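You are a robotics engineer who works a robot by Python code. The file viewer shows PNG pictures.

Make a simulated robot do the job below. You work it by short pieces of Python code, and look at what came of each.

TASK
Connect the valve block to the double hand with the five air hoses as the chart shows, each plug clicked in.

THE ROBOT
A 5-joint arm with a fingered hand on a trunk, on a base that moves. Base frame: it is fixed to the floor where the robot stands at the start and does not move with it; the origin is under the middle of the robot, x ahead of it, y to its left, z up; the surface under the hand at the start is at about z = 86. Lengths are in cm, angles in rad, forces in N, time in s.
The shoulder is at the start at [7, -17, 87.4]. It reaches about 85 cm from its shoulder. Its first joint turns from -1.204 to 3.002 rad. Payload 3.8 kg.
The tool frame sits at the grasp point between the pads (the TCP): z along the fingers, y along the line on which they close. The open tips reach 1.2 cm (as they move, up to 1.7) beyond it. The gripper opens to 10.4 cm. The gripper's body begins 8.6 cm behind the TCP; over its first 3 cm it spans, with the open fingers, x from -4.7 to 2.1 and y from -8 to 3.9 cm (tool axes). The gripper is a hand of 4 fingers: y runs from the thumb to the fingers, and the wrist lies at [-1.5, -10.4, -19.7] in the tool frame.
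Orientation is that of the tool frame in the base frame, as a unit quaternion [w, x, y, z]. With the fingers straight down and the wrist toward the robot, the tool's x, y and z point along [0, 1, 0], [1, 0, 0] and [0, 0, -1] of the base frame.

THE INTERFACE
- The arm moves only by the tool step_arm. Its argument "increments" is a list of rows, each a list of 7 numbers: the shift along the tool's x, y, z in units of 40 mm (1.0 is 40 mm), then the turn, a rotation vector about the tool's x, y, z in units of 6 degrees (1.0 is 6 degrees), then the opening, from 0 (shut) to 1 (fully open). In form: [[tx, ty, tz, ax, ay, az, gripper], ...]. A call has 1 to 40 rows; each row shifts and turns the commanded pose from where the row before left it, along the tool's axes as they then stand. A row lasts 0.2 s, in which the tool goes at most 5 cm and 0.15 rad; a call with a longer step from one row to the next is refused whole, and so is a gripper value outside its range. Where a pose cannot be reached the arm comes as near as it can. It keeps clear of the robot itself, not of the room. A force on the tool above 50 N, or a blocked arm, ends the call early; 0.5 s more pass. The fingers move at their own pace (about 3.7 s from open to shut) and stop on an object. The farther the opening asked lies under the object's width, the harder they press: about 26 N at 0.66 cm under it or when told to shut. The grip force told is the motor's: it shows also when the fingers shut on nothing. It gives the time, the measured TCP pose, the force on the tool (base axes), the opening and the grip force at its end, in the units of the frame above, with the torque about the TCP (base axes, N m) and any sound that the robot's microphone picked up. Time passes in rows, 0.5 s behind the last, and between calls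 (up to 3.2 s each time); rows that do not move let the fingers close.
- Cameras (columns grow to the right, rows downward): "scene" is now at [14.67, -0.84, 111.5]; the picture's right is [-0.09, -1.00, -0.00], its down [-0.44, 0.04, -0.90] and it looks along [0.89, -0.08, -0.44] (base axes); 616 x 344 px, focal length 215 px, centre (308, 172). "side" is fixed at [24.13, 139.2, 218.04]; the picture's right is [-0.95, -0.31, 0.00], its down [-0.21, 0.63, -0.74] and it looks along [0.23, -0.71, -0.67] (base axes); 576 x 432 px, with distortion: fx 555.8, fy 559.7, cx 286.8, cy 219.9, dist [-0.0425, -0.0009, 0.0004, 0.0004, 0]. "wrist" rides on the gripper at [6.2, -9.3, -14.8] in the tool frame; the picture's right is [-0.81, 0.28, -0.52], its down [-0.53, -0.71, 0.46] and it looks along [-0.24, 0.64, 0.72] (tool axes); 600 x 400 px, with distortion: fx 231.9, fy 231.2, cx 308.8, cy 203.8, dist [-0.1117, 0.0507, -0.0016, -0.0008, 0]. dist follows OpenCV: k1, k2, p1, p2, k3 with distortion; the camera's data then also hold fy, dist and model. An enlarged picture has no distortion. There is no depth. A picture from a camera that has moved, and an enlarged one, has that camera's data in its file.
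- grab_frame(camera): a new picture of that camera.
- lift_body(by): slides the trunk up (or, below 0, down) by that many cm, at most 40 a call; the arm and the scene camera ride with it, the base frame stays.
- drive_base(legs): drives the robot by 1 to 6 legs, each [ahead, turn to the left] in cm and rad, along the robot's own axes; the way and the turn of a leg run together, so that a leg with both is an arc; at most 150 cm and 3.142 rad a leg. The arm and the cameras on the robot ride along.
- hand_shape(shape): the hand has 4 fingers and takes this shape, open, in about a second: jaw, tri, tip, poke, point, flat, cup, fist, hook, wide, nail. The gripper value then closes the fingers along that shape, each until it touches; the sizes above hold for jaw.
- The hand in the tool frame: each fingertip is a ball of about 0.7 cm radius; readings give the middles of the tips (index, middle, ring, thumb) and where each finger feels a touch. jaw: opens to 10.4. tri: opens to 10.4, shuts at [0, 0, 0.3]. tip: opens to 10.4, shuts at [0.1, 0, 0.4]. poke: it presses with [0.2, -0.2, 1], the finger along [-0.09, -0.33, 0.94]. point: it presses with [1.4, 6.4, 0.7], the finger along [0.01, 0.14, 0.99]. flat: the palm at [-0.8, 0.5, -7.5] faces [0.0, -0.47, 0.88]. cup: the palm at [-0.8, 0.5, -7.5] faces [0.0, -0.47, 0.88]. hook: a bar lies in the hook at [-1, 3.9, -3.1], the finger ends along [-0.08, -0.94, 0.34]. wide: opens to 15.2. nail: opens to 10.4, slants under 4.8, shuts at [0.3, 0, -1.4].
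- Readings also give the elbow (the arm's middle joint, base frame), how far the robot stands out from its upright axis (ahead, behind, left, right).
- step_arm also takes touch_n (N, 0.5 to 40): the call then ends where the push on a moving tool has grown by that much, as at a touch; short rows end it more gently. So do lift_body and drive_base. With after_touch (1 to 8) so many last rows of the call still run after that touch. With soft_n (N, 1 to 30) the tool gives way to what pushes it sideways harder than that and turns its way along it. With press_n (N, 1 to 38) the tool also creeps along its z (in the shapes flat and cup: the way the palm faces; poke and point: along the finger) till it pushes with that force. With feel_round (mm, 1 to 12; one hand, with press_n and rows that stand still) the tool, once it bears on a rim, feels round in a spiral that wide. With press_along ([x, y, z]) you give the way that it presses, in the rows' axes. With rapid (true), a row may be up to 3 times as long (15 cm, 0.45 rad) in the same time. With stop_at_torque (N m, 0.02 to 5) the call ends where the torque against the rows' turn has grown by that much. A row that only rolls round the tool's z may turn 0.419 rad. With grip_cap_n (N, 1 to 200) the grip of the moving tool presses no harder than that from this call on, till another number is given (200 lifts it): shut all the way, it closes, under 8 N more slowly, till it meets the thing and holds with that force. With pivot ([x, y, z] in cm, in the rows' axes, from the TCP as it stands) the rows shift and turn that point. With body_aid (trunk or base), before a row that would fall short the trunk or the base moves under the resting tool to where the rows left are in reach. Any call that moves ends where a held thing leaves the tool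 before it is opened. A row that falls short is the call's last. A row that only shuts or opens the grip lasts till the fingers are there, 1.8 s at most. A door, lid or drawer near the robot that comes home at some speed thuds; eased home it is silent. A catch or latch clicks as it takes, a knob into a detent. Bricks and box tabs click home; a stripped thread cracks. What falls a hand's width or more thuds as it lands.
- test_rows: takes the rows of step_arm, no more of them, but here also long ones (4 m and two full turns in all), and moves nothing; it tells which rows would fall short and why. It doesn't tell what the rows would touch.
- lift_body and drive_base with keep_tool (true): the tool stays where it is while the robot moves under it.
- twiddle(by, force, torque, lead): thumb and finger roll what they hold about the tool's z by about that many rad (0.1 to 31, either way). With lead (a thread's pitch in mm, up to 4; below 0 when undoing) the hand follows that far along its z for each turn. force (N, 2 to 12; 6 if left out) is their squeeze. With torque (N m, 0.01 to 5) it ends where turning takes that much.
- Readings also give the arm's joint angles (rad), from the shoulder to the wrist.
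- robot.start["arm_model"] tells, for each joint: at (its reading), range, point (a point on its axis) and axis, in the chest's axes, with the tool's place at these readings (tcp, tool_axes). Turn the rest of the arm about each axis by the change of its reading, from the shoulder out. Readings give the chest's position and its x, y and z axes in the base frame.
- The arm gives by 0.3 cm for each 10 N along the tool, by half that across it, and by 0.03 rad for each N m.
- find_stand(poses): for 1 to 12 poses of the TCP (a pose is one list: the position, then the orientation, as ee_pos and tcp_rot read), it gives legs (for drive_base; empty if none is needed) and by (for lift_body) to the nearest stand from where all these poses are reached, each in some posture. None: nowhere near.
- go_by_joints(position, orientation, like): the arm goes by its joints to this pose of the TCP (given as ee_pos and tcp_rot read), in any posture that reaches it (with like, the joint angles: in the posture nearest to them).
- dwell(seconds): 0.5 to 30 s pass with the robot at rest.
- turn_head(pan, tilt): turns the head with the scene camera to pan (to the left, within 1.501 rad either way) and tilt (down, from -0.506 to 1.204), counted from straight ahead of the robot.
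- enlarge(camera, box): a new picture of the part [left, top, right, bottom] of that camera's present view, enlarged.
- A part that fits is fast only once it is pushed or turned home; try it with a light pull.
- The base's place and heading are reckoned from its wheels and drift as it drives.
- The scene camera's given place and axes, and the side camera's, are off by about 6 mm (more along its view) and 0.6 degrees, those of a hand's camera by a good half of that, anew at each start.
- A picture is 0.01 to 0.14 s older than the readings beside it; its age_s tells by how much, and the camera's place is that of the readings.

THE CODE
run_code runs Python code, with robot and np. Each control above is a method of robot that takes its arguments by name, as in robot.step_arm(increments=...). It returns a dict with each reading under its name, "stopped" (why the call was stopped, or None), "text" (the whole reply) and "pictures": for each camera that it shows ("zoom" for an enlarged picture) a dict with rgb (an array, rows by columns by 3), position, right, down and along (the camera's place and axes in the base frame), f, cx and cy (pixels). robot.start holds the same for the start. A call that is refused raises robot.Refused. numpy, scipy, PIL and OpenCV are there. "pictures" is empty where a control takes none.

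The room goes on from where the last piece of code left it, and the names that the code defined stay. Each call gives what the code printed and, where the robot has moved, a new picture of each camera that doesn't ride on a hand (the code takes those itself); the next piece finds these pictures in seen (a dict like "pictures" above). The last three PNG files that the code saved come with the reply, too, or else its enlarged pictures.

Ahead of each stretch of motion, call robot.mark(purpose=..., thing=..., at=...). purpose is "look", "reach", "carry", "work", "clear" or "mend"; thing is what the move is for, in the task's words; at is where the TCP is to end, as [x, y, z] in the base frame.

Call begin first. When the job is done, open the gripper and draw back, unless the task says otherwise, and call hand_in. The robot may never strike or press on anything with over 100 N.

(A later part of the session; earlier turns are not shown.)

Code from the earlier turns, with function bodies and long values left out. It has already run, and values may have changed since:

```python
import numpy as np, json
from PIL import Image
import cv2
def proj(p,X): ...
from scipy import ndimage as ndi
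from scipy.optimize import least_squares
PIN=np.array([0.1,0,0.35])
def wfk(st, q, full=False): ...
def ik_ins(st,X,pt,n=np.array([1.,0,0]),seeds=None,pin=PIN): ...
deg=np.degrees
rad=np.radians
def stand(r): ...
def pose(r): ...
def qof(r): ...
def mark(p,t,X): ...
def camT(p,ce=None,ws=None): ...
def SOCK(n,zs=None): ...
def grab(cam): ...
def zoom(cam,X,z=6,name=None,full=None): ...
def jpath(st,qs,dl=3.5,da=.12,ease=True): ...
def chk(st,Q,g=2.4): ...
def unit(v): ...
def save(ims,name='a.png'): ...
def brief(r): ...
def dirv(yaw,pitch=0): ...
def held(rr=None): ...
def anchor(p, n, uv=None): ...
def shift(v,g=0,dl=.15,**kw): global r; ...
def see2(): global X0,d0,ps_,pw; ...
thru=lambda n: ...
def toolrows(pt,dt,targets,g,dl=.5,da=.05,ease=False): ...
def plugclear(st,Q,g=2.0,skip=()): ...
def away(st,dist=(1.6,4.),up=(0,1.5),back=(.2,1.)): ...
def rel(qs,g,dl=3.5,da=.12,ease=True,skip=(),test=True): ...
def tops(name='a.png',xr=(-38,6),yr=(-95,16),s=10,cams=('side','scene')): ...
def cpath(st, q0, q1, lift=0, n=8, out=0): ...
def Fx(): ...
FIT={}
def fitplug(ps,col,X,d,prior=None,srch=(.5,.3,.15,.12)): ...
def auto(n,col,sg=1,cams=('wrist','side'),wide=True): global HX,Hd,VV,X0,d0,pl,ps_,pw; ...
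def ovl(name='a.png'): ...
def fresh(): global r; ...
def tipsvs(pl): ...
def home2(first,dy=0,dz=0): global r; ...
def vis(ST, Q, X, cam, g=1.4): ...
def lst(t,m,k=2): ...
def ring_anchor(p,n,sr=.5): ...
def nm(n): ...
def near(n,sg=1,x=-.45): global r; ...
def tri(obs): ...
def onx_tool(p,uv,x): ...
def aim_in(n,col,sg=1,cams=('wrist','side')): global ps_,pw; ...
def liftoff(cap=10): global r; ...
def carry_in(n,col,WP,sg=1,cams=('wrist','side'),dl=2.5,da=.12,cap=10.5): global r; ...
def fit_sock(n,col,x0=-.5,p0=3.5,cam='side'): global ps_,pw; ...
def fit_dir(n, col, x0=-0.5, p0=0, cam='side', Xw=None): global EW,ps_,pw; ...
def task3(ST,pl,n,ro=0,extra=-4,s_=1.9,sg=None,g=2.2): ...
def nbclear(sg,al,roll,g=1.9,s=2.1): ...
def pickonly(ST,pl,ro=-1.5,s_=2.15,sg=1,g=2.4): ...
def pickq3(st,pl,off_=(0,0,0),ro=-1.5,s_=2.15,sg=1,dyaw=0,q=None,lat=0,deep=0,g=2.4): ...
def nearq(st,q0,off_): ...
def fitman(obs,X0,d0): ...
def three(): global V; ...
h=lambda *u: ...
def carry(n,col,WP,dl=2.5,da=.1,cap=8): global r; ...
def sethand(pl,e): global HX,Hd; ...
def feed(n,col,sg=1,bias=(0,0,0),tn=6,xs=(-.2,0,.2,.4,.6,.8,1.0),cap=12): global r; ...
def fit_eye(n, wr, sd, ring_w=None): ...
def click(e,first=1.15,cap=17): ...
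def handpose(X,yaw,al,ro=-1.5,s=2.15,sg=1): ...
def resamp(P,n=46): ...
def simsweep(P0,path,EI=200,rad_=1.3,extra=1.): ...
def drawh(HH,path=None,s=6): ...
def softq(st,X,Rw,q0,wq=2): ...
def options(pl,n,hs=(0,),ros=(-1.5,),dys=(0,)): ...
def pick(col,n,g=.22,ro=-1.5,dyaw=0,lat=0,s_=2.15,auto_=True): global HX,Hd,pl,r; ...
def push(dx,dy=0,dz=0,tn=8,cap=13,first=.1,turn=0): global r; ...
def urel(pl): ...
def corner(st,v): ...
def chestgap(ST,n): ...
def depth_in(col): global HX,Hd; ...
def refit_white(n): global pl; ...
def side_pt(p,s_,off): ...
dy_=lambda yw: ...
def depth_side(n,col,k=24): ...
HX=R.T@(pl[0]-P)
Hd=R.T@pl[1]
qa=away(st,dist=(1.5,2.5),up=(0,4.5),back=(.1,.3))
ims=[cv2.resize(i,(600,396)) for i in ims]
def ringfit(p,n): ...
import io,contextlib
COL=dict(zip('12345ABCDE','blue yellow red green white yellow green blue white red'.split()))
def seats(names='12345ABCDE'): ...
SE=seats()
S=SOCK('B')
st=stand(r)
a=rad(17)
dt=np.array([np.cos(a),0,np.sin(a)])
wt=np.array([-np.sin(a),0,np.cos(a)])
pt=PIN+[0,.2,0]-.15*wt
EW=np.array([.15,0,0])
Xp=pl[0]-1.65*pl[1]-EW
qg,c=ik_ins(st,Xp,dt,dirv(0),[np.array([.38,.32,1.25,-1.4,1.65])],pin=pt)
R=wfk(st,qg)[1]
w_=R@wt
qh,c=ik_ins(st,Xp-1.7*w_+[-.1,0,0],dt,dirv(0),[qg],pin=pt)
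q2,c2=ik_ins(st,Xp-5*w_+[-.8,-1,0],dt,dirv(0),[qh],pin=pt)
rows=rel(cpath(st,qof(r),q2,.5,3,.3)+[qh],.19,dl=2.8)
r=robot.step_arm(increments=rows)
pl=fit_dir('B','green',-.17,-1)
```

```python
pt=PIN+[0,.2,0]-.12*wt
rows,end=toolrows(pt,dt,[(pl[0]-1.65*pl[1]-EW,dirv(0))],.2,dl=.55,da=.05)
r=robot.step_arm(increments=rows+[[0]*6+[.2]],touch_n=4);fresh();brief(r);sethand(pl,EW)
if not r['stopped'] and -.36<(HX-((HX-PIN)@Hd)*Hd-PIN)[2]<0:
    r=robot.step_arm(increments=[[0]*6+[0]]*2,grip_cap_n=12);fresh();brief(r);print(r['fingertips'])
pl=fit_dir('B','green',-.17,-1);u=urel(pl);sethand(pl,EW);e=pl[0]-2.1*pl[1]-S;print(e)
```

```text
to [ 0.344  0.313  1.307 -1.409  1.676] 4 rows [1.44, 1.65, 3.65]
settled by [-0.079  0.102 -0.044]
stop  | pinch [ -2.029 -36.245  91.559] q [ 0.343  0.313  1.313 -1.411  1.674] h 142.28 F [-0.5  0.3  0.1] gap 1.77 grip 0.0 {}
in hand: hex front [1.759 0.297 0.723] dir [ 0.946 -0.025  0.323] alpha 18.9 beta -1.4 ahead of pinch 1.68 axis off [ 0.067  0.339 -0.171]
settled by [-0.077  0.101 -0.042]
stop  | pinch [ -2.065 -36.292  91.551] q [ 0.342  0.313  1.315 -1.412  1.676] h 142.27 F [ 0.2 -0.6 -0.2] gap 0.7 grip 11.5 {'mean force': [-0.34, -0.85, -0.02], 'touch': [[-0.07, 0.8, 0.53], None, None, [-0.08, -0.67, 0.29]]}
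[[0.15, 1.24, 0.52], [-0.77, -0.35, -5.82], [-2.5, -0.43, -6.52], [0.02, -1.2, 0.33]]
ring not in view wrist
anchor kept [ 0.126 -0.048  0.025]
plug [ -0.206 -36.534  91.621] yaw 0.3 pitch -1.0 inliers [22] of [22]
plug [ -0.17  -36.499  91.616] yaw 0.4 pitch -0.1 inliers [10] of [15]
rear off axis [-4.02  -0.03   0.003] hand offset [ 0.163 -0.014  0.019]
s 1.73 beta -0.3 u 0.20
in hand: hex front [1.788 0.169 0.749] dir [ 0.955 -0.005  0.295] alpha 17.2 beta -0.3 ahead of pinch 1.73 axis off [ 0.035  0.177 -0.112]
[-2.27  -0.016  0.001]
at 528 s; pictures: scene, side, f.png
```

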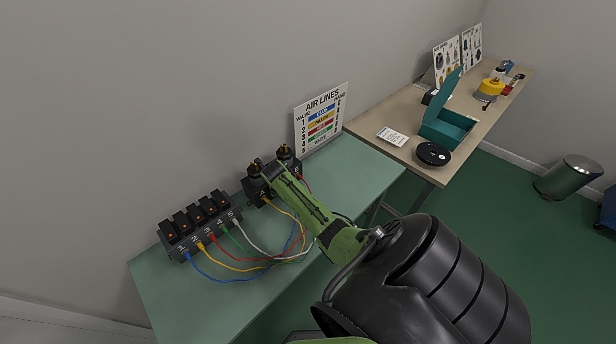

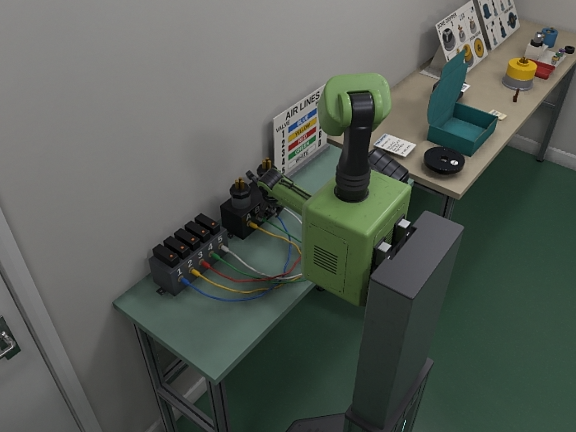

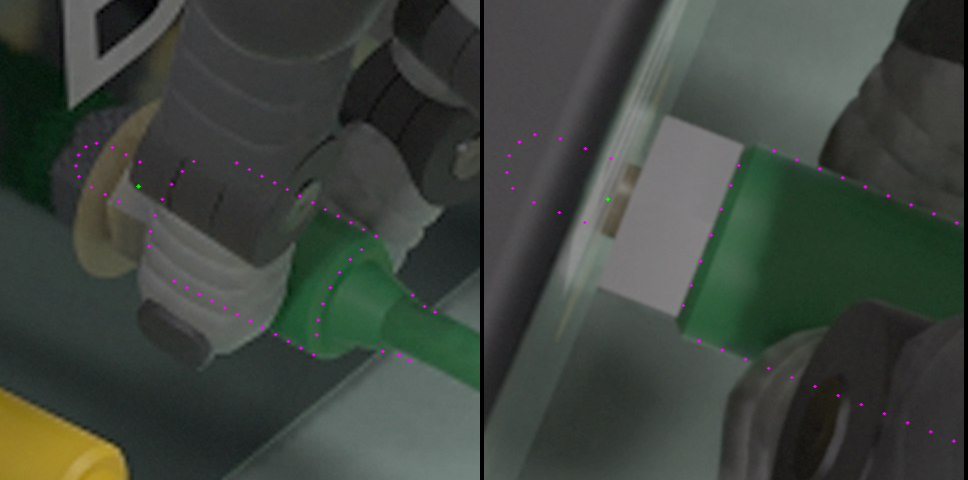

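```python
pw0=zoom('wrist',S+[-1,0,0],6)
mark('work','green air hose plug in port B, pull check',pose(r)[0]+[-.6,0,0])
shift([-1.35,0,0],dl=.17,touch_n=13.5,grip_cap_n=17,hold=1);fresh();brief(r);print(r['fingertips'])
pw=zoom('wrist',S+[-1,0,0],6);ps_=zoom('side',S+[-1.5,0,0],20)
Image.fromarray(np.vstack([pw0['rgb'],pw['rgb']])).resize((900,1200),Image.LANCZOS).save('w.png');save([ps_['rgb']],'b.png')
```

```text
to [ 0.297  0.32   1.38  -1.433  1.688] 8 rows [1.54, 1.76, 3.88]
stop  | pinch [ -3.345 -36.398  91.464] q [ 0.298  0.321  1.368 -1.419  1.686] h 142.28 F [-0.2  0.3  0.3] gap 0.71 grip 17.0 {'touch': [[0.07, 0.67, 0.34], None, None, [-0.08, -0.73, 0.29]], 'heard': 'pop'}
settled by [0.054 0.113 0.01 ]
stop  | pinch [ -3.291 -36.285  91.473] q [ 0.299  0.319  1.368 -1.419  1.687] h 142.28 F [-0.2  0.3  0.3] gap 0.71 grip 17.0 {'touch': [[0.07, 0.67, 0.34], None, None, [-0.08, -0.73, 0.29]], 'heard': 'pop'}
[[0.1, 1.1, 0.47], [-0.86, -0.2, -5.94], [-2.49, -0.42, -6.67], [-0.17, -1.17, 0.29]]
at 532 s; pictures: scene, side, w.png, b.png
```

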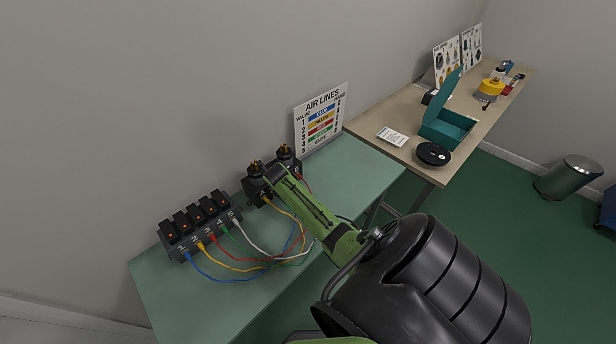

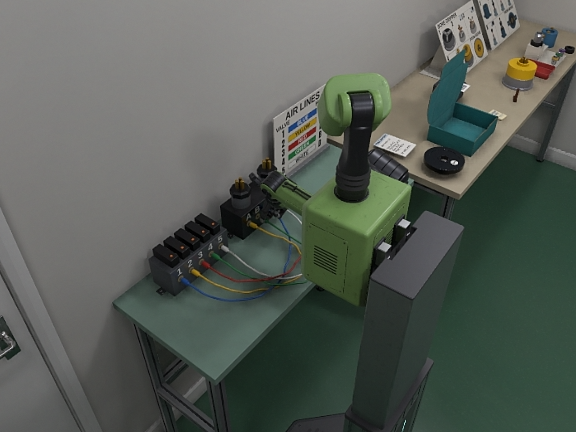

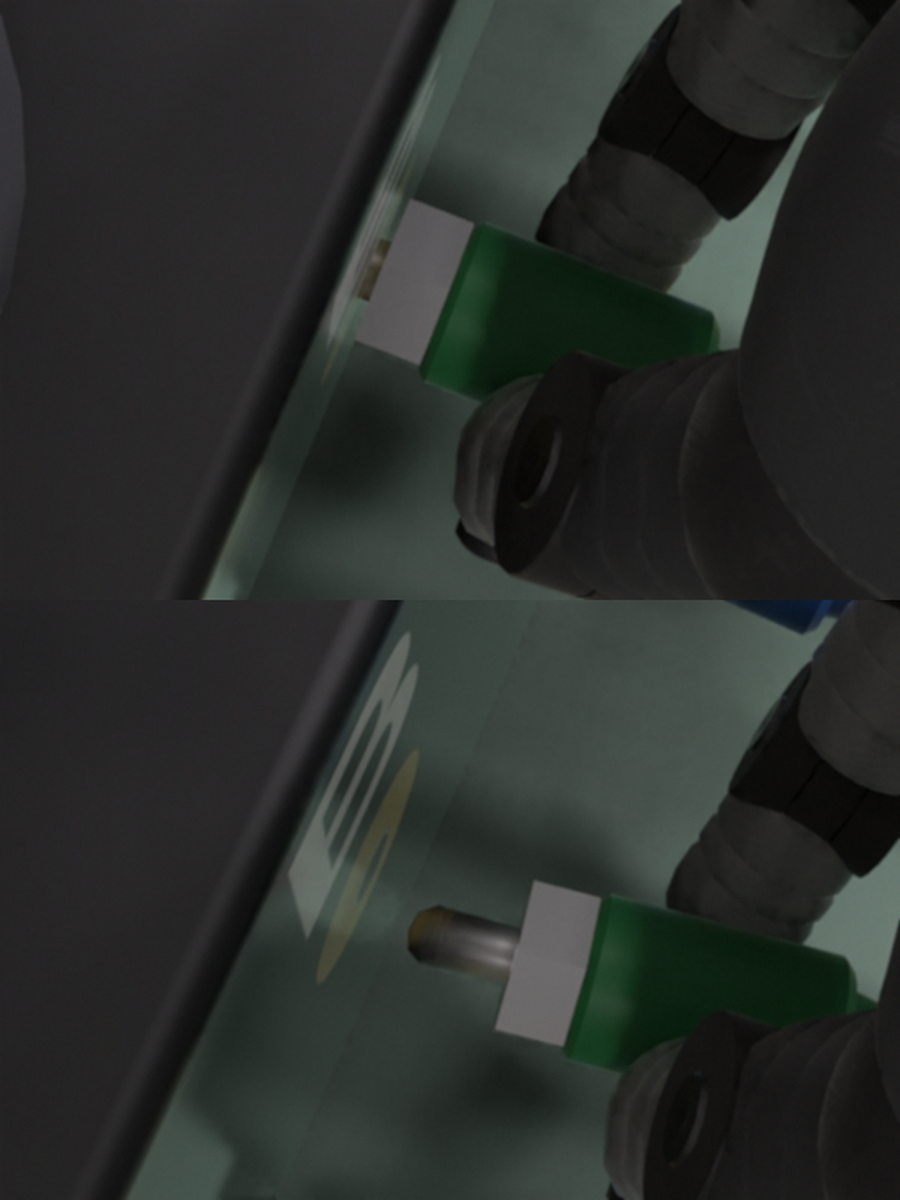

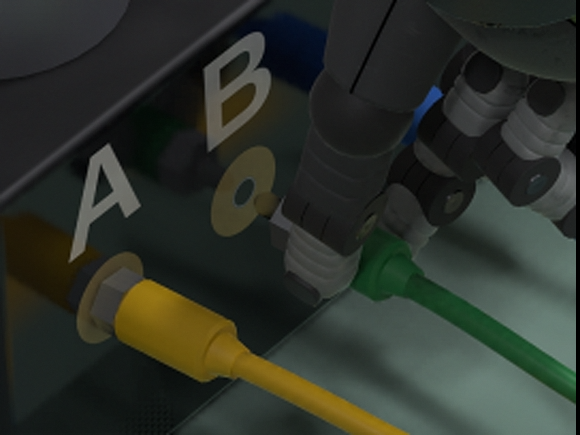

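```python
ok=auto('B','green',-1,('wrist','side'),wide=True);ovl('b.png');t=pl[0]+pl[1]-S;print(ok,t,pl[1]);print(r['text'])
```

```text
anchor wrist [ 0.127 -0.049  0.023]
plug [ -1.312 -36.549  91.988] yaw -3.2 pitch 1.4 inliers [21] of [22]
plug [ -1.338 -36.64   91.513] yaw -3.6 pitch -0.8 inliers [21, 15] of [22, 15]
in hand: hex front [1.879 0.29  0.779] dir [0.955 0.068 0.288] alpha 16.8 beta 3.9 ahead of pinch 1.84 axis off [ 0.019  0.164 -0.102]
tip [-0.34  -0.203 -0.119]
True [-0.34  -0.203 -0.119] [ 0.998 -0.063 -0.014]
clock: 530.6
ee_pos: [74.49, 7.18, 91.75]
tcp_rot: [-0.142, 0.955, -0.191, 0.175]
force: [-0.1, 0.4, 0.3]
wrist_torque: [0.0, 0.0, 0.0]
finger_gap: 0.71
gripper_force: 17.0
shape: tip
fingertips: [[0.1, 1.1, 0.47], [-0.86, -0.2, -5.94], [-2.49, -0.42, -6.67], [-0.17, -1.17, 0.29]]
touch: [[0.07, 0.67, 0.34], -, -, [-0.08, -0.73, 0.29]]
joint angles: [0.298, 0.321, 0.0, 1.368, 0.0, -1.419, 1.686]
elbow: [42.88, 24.57, 112.38]
joints allow a turn about the tool's z of: [0.175, -0.175]
trunk travel left (down, up): [-87.6, 6.4]
robot x, y, heading: [32.35, 56.9, -0.319]
stands out: [57.7, 27.2, 30.9, 41.0]
chest position: [32.97, 56.76, 142.28]
chest axes: [[0.9504, -0.3111, 0.0], [0.3111, 0.9504, 0.0003], [-0.0001, -0.0003, 1.0]]
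head pan, tilt: [-0.799, 0.85]
heard: pop
at 532 s; pictures: b.png
```

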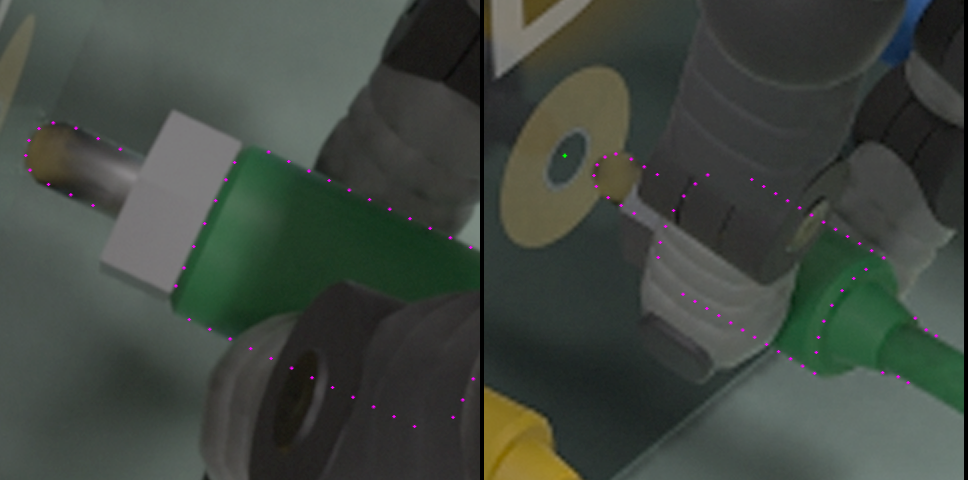

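```python
feed('B','green',cap=12);print(r['fingertips'])
X,d=held();print(X,d)
pl=fit_dir('B','green',-.62,0);u=urel(pl);e=pl[0]-2.1*pl[1]-S;print(e);see2()
```

```text
settled by [-0.008  0.169  0.014]
stop stopped in row 9: the force on the tool changed by as much as was asked; the commanded pose now lies on the row's line, as far along as the tool got | pinch [ -2.625 -36.22   91.597] q [ 0.31   0.317  1.351 -1.387  1.619] h 142.27 F [-1.5 -0.6 -0.5] gap 0.77 grip 12.5 {'touch': [[0.07, 0.67, 0.49], None, None, [0.24, -0.88, 0.29]]}
[[0.1, 1.1, 0.47], [-0.86, -0.2, -5.94], [-2.49, -0.42, -6.67], [0.28, -1.23, 0.28]]
[ -0.652 -36.439  91.654] [ 1.     0.005 -0.007]
anchor wrist [0.184 0.003 0.016]
anchor kept [ 0.127 -0.049  0.023]
plug [ -0.629 -36.523  91.618] yaw -2.0 pitch -0.0 inliers [22] of [22]
plug [ -0.62  -36.476  91.614] yaw -2.0 pitch 0.1 inliers [13] of [16]
rear off axis [-4.468  0.156 -0.011] hand offset [ 0.136 -0.003  0.014]
s 1.88 beta 5.9 u 0.24
[-2.719  0.096 -0.008]
[ -0.652 -36.439  91.654] [ 1.     0.005 -0.007]
at 535 s; pictures: scene, side, f.png, a.png
```

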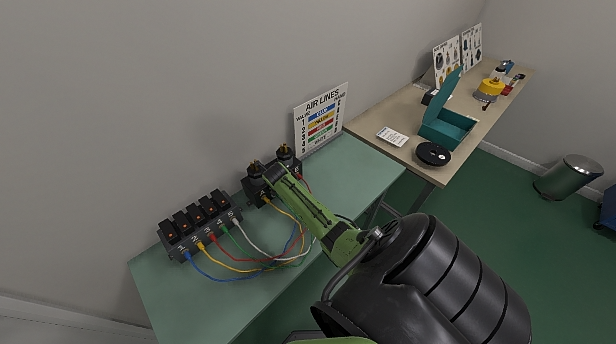

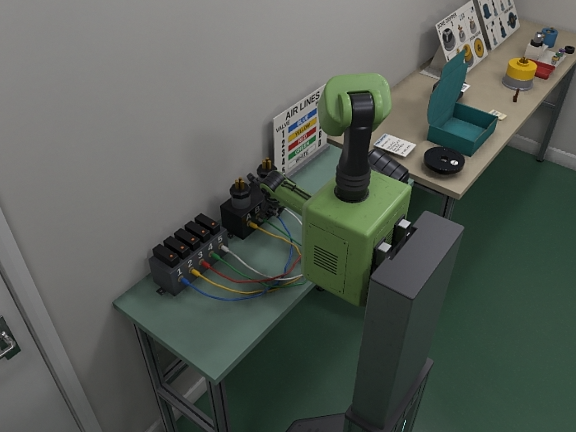

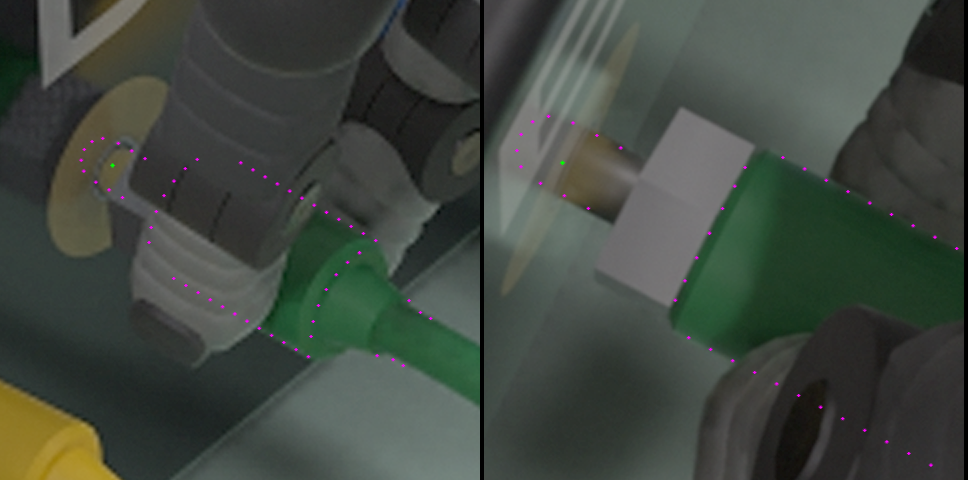

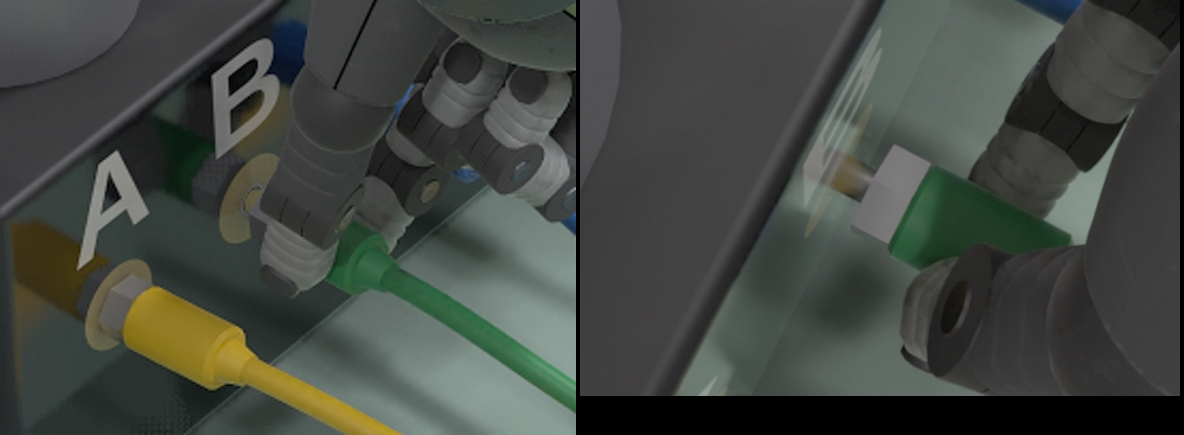

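```python
mark('work','green air hose plug into port B',pose(r)[0]+[.9,0,0])
push(.6,-.06,.03,tn=9,cap=13,first=0,turn=-3)
pl=fit_dir('B','green',-.54,0);u=urel(pl);sethand(pl,EW);e=pl[0]-2.1*pl[1]-S;print(e)
```

```text
to [ 0.336  0.312  1.317 -1.394  1.664] 7 rows [1.37, 1.56, 3.85]
settled by [-0.028  0.111 -0.119]
stop  | pinch [ -2.345 -36.359  91.586] q [ 0.325  0.316  1.328 -1.392  1.671] h 142.27 F [-6.9 -0.9 -0.7] gap 0.72 grip 13.2 {'touch': [[0.0, 0.85, 0.53], None, None, [-0.1, -0.74, 0.26]]}
[[-0.04, 1.3, 0.51], [-0.86, -0.2, -5.94], [-2.49, -0.42, -6.67], [0.02, -1.18, 0.35]]
anchor wrist [0.144 0.006 0.008]
anchor kept [ 0.127 -0.049  0.023]
plug [ -0.576 -36.59   91.618] yaw 1.9 pitch -0.0 inliers [21] of [22]
plug [ -0.54  -36.518  91.612] yaw 2.0 pitch 0.5 inliers [12] of [15]
rear off axis [-4.388 -0.15  -0.043] hand offset [0.163 0.022 0.011]
s 1.64 beta -1.0 u 0.18
in hand: hex front [1.686 0.193 0.771] dir [ 0.953 -0.018  0.303] alpha 17.7 beta -1.0 ahead of pinch 1.64 axis off [ 0.028  0.223 -0.075]
[-2.639 -0.09  -0.026]
at 537 s; pictures: scene, side, f.png
```

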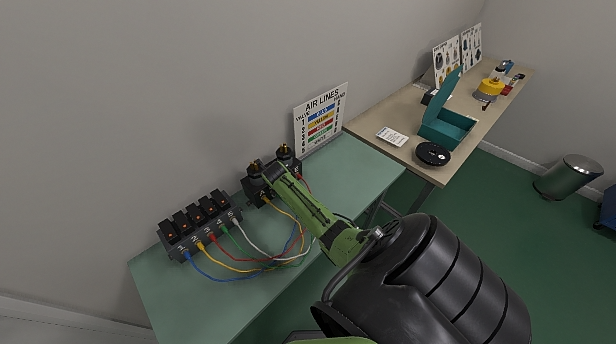

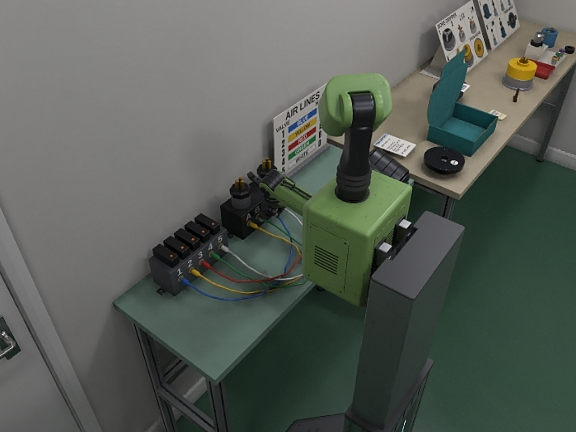

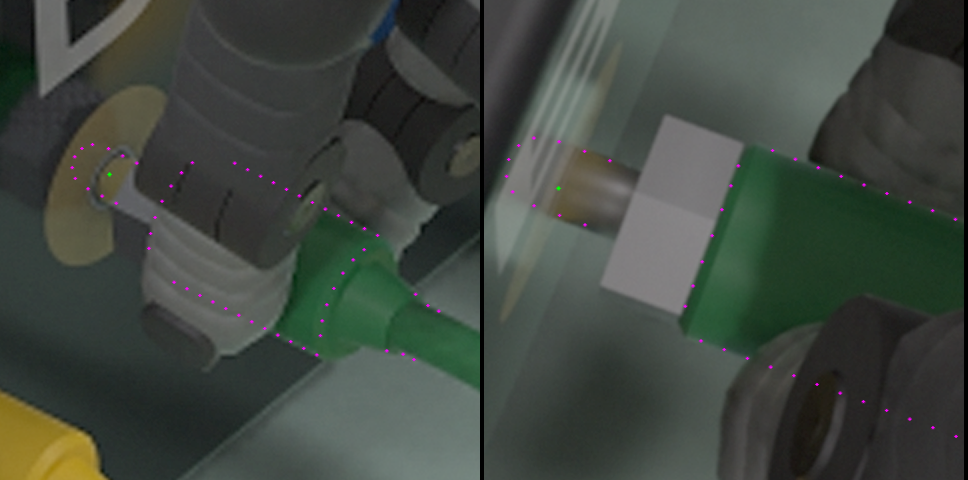

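```python
ok=click(np.array([0,-.1,-.04]),first=1.55+Fx()*.055);print(ok)
pw=zoom('wrist',S+[-1,0,0],6);ps_=zoom('side',S+[-1.5,0,0],20);save([ps_['rgb'],pw['rgb']],'b.png')
```

```text
to [ 0.366  0.308  1.272 -1.375  1.662] 10 rows [0.5, 0.71, 3.31]
settled by [ 0.205  0.131 -0.021]
stop  | pinch [ -1.438 -36.146  91.564] q [ 0.37   0.308  1.268 -1.389  1.661] h 142.26 F [-14.4  -0.5   0.6] gap 0.72 grip 17.0 {'touch': [[0.1, 0.91, 0.48], None, None, [-0.07, -0.66, 0.33]], 'heard': 'snap'}
[[-0.04, 1.3, 0.51], [-0.86, -0.2, -5.94], [-2.49, -0.42, -6.67], [-0.18, -1.05, 0.22]]
to [ 0.326  0.315  1.332 -1.409  1.672] 4 rows [1.07, 1.27, 3.46]
stop  | pinch [ -2.01  -36.347  91.686] q [ 0.333  0.316  1.325 -1.391  1.665] h 142.34 F [ 0.9 -1.1 -1.5] gap 0.73 grip 17.1 {'touch': [[0.12, 0.8, 0.5], None, None, [0.14, -0.64, 0.33]]}
settled by [0.115 0.149 0.006]
True
at 540 s; pictures: scene, side, b.png
```

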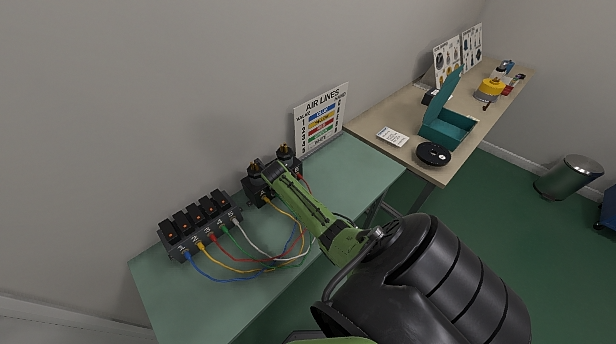

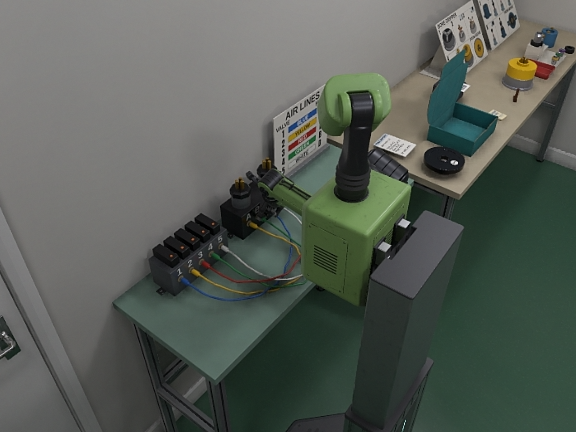

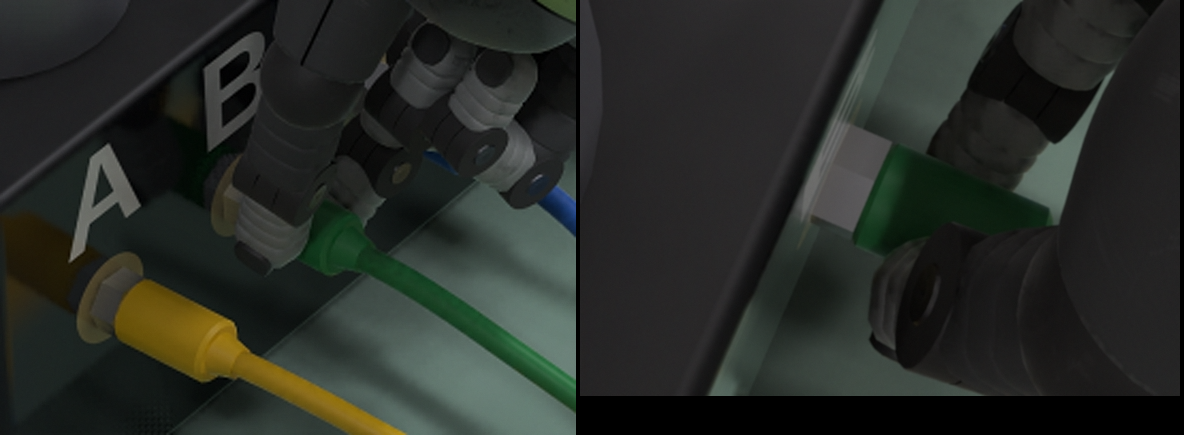

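```python
shift([-.25,0,-.04],dl=.15,hold=1);fresh();print(Fx(),r.get('heard'))
assert not r.get('heard')
mark('clear','green air hose plug in port B',np.array([-22,-54,106.]))
r=robot.step_arm(increments=[[0]*6+[.2]]);fresh();brief(r)
st=stand(r);qa=away(st,dist=(1.5,3.5),up=(0,.8),back=(.3,1.3))
qe=nearq(st,qa[-1],np.array([-22,-54,106.])-(lambda p,R:p+R@PIN)(*wfk(st,qa[-1])));print(qe)
qe[3]=max(qe[3],-1.85)
qs=qa+cpath(st,qa[-1],qe,1.5,5,0);rows=rel(qs,.2,dl=3)
Q=jpath(st,[qof(r)]+qs,3,.12);zs=[(lambda p,R:p+R@PIN)(*wfk(st,q)) for q in Q];print(np.round(zs,1))
for w,X in zip(rows,zs):
    if X[2]>99 and X[0]<-7:w[6]=1.
r=robot.step_arm(increments=rows+[[0]*6+[1.]]);fresh();brief(r)
SE=seats()
tops('t.png',xr=(-36,8),yr=(-62,8),s=15,cams=('scene',))
p=zoom('scene',np.array([3,-45,97.]),3.2);Image.fromarray(p['rgb']).resize((1232,688),Image.LANCZOS).save('c.png')
```

```text
to [ 0.327  0.315  1.334 -1.392  1.665] 2 rows [1.13, 1.33, 4.01]
stop  | pinch [ -1.978 -36.199  91.676] q [ 0.326  0.318  1.337 -1.393  1.667] h 142.16 F [5.1 1.2 0.5] gap 0.67 grip 17.0 {'touch': [[0.09, 0.82, 0.49], None, None, [0.16, -0.68, 0.3]]}
settled by [-0.129  0.019 -0.108]
5.09396399557409 None
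settled by [ 0.057  0.119 -0.092]
stop  | pinch [ -2.019 -36.189  91.745] q [ 0.33   0.314  1.33  -1.389  1.668] h 142.28 F [ 0.5 -0.4  0.3] gap 2.15 grip 0.0 {'mean force': [0.59, -0.46, -0.57]}
[-0.822  1.446  2.16  -1.413  2.909]
14 rows; clear [1.31, 1.53, 4.79] {'A': 1.77, 'C': 0.67, 'B': 0.23} every row is in reach
[[ -2.1 -36.5  92.6]
 [ -2.8 -37.1  94.4]
 [ -3.4 -37.9  96.9]
 [ -5.2 -39.5  98. ]
 [ -7.3 -41.   98.9]
 [ -9.1 -42.6 100.2]
 [-10.9 -44.2 101.4]
 [-12.8 -45.9 102.5]
 [-14.7 -47.6 103.4]
 [-16.6 -49.3 104.3]
 [-18.6 -51.  104.9]
 [-20.5 -52.5 105.4]
 [-21.6 -53.5 105.8]
 [-22.  -54.  105.9]]
settled by [0.041 0.209 0.036]
stop  | pinch [-22.548 -53.753 105.963] q [-0.86   1.48   2.174 -1.423  2.956] h 142.28 F [ 0.6 -0.1  0.5] gap 9.74 grip 0.1 {}
1 blue x -0.10 yaw 0.8 pitch 1.9 [35, 35] [(array([-0.03, -0.01]), 53, 53), (array([-0.03,  0.  ]), 53, 53)]
2 yellow x -0.11 yaw 2.4 pitch 1.6 [37, 36] [(array([-0.02, -0.01]), 54, 54), (array([-0.03,  0.  ]), 54, 54)]
3 red x -0.14 yaw 0.3 pitch 2.8 [37, 37] [(array([-0.01, -0.01]), 54, 54), (array([-0.03,  0.  ]), 54, 54)]
4 green x -0.11 yaw 1.6 pitch 2.3 [36, 35] [(array([-0.01, -0.02]), 53, 53), (array([-0.03, -0.  ]), 54, 54)]
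5 white x -0.12 yaw 0.0 pitch 1.1 [24, 36] [(array([-0.  , -0.02]), 54, 54), (array([-0.03, -0.  ]), 54, 54)]
A yellow x -0.11 yaw 2.1 pitch -0.3 [35, 35] [(array([-0.  , -0.02]), 54, 54), (array([-0.04,  0.  ]), 53, 53)]
B green x -0.13 yaw -0.4 pitch -0.7 [36, 34] [(array([ 0.  , -0.02]), 54, 54), (array([-0.05, -0.  ]), 53, 53)]
C blue x -0.09 yaw -1.1 pitch 1.9 [36, 33] [(array([-0.  , -0.01]), 53, 53), (array([-0.05,  0.  ]), 54, 54)]
D white x -0.14 yaw -1.1 pitch 0.3 [22, 35] [(array([-0.  , -0.02]), 54, 54), (array([-0.06, -0.  ]), 54, 54)]
E red x -0.14 yaw -3.9 pitch -1.2 [35, 34] [(array([-0.  , -0.02]), 54, 54), (array([-0.07, -0.  ]), 53, 53)]
at 560 s; pictures: scene, side, s.png, t.png, c.png
```

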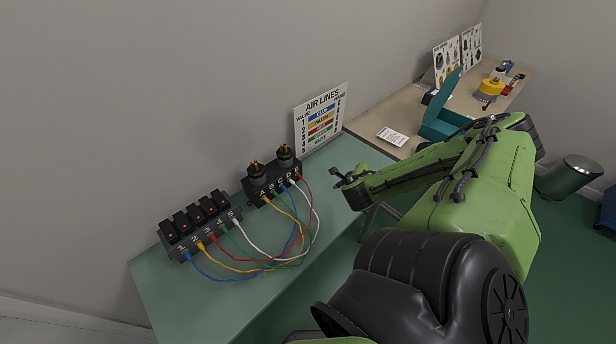

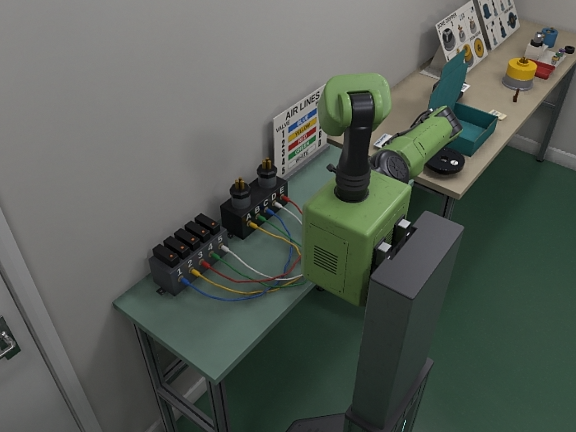

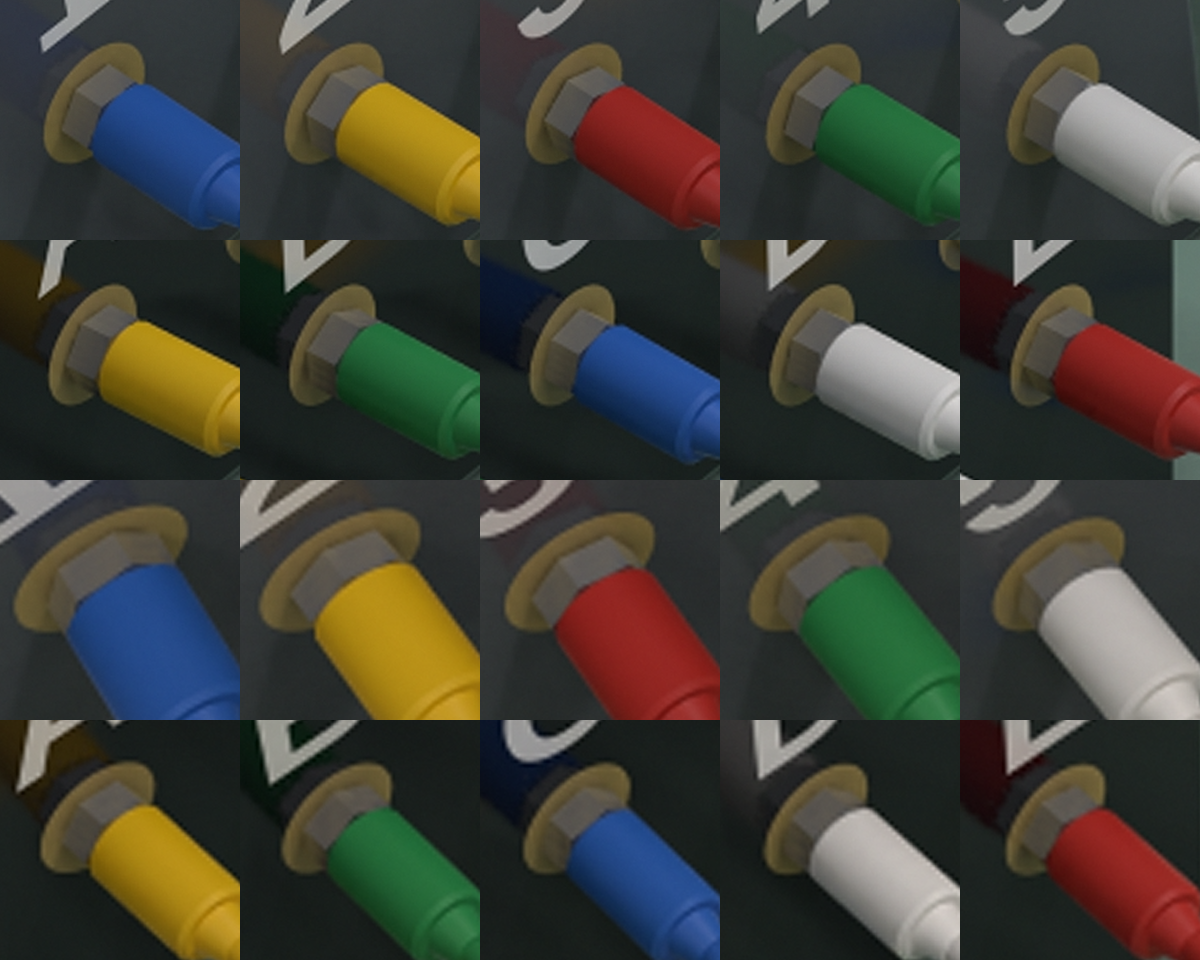

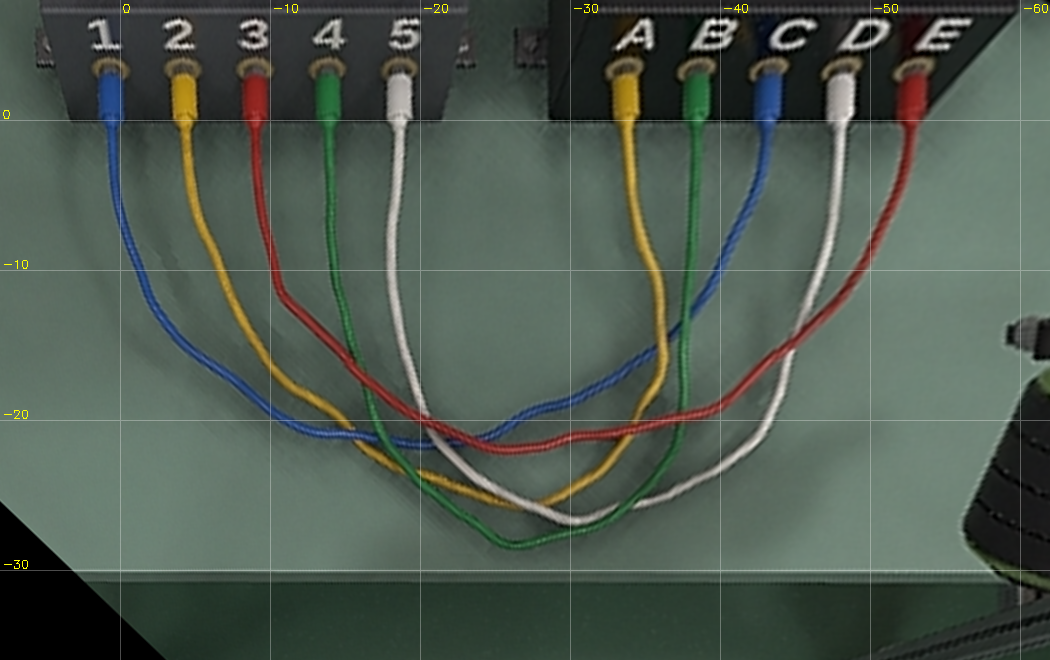

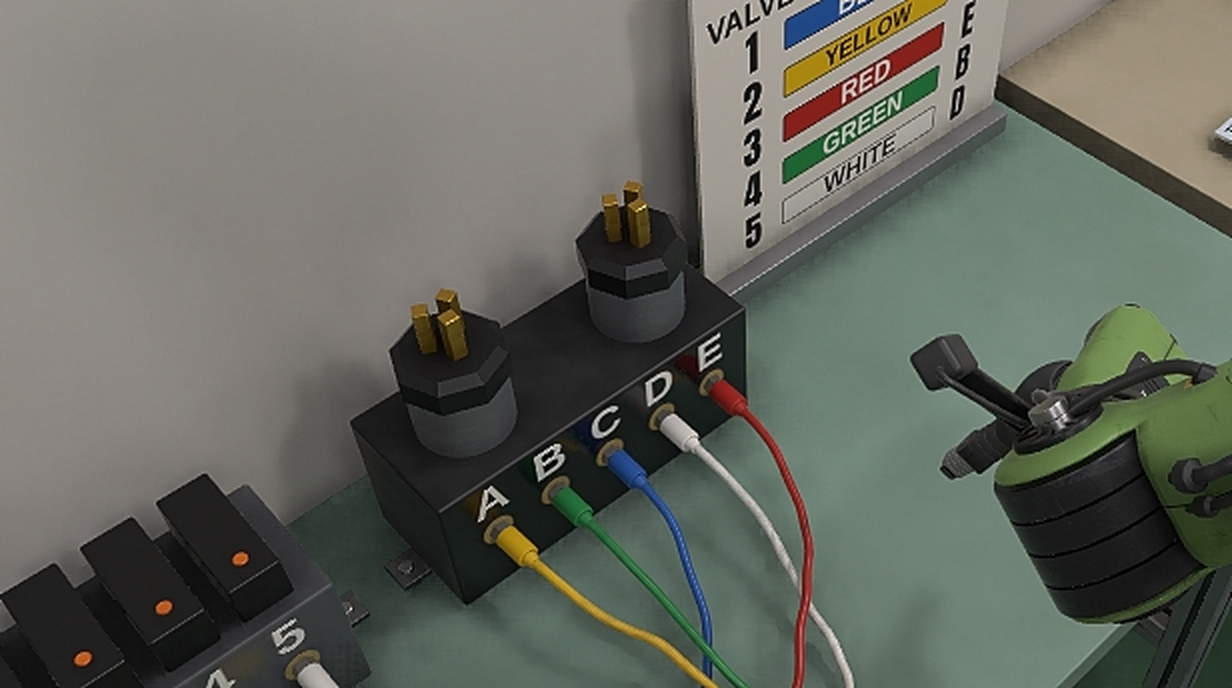

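```python
p=robot.enlarge(camera='scene',box=[235,78,395,210]);print(r['text'][-200:])
```

```text
0.319]
stands out: [36.8, 27.2, 30.9, 57.8]
chest position: [33.0, 56.73, 142.28]
chest axes: [[0.9504, -0.3111, 0.0], [0.3111, 0.9504, 0.0003], [-0.0001, -0.0003, 1.0]]
head pan, tilt: [-0.799, 0.85]
at 562 s; pictures: 1778_zoom.png
```

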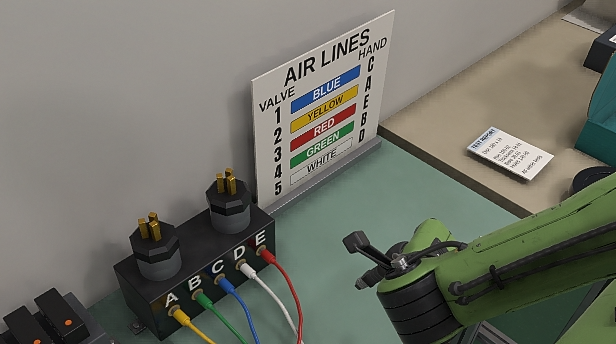

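Request:
hand_in()

```text
Handed in.
```

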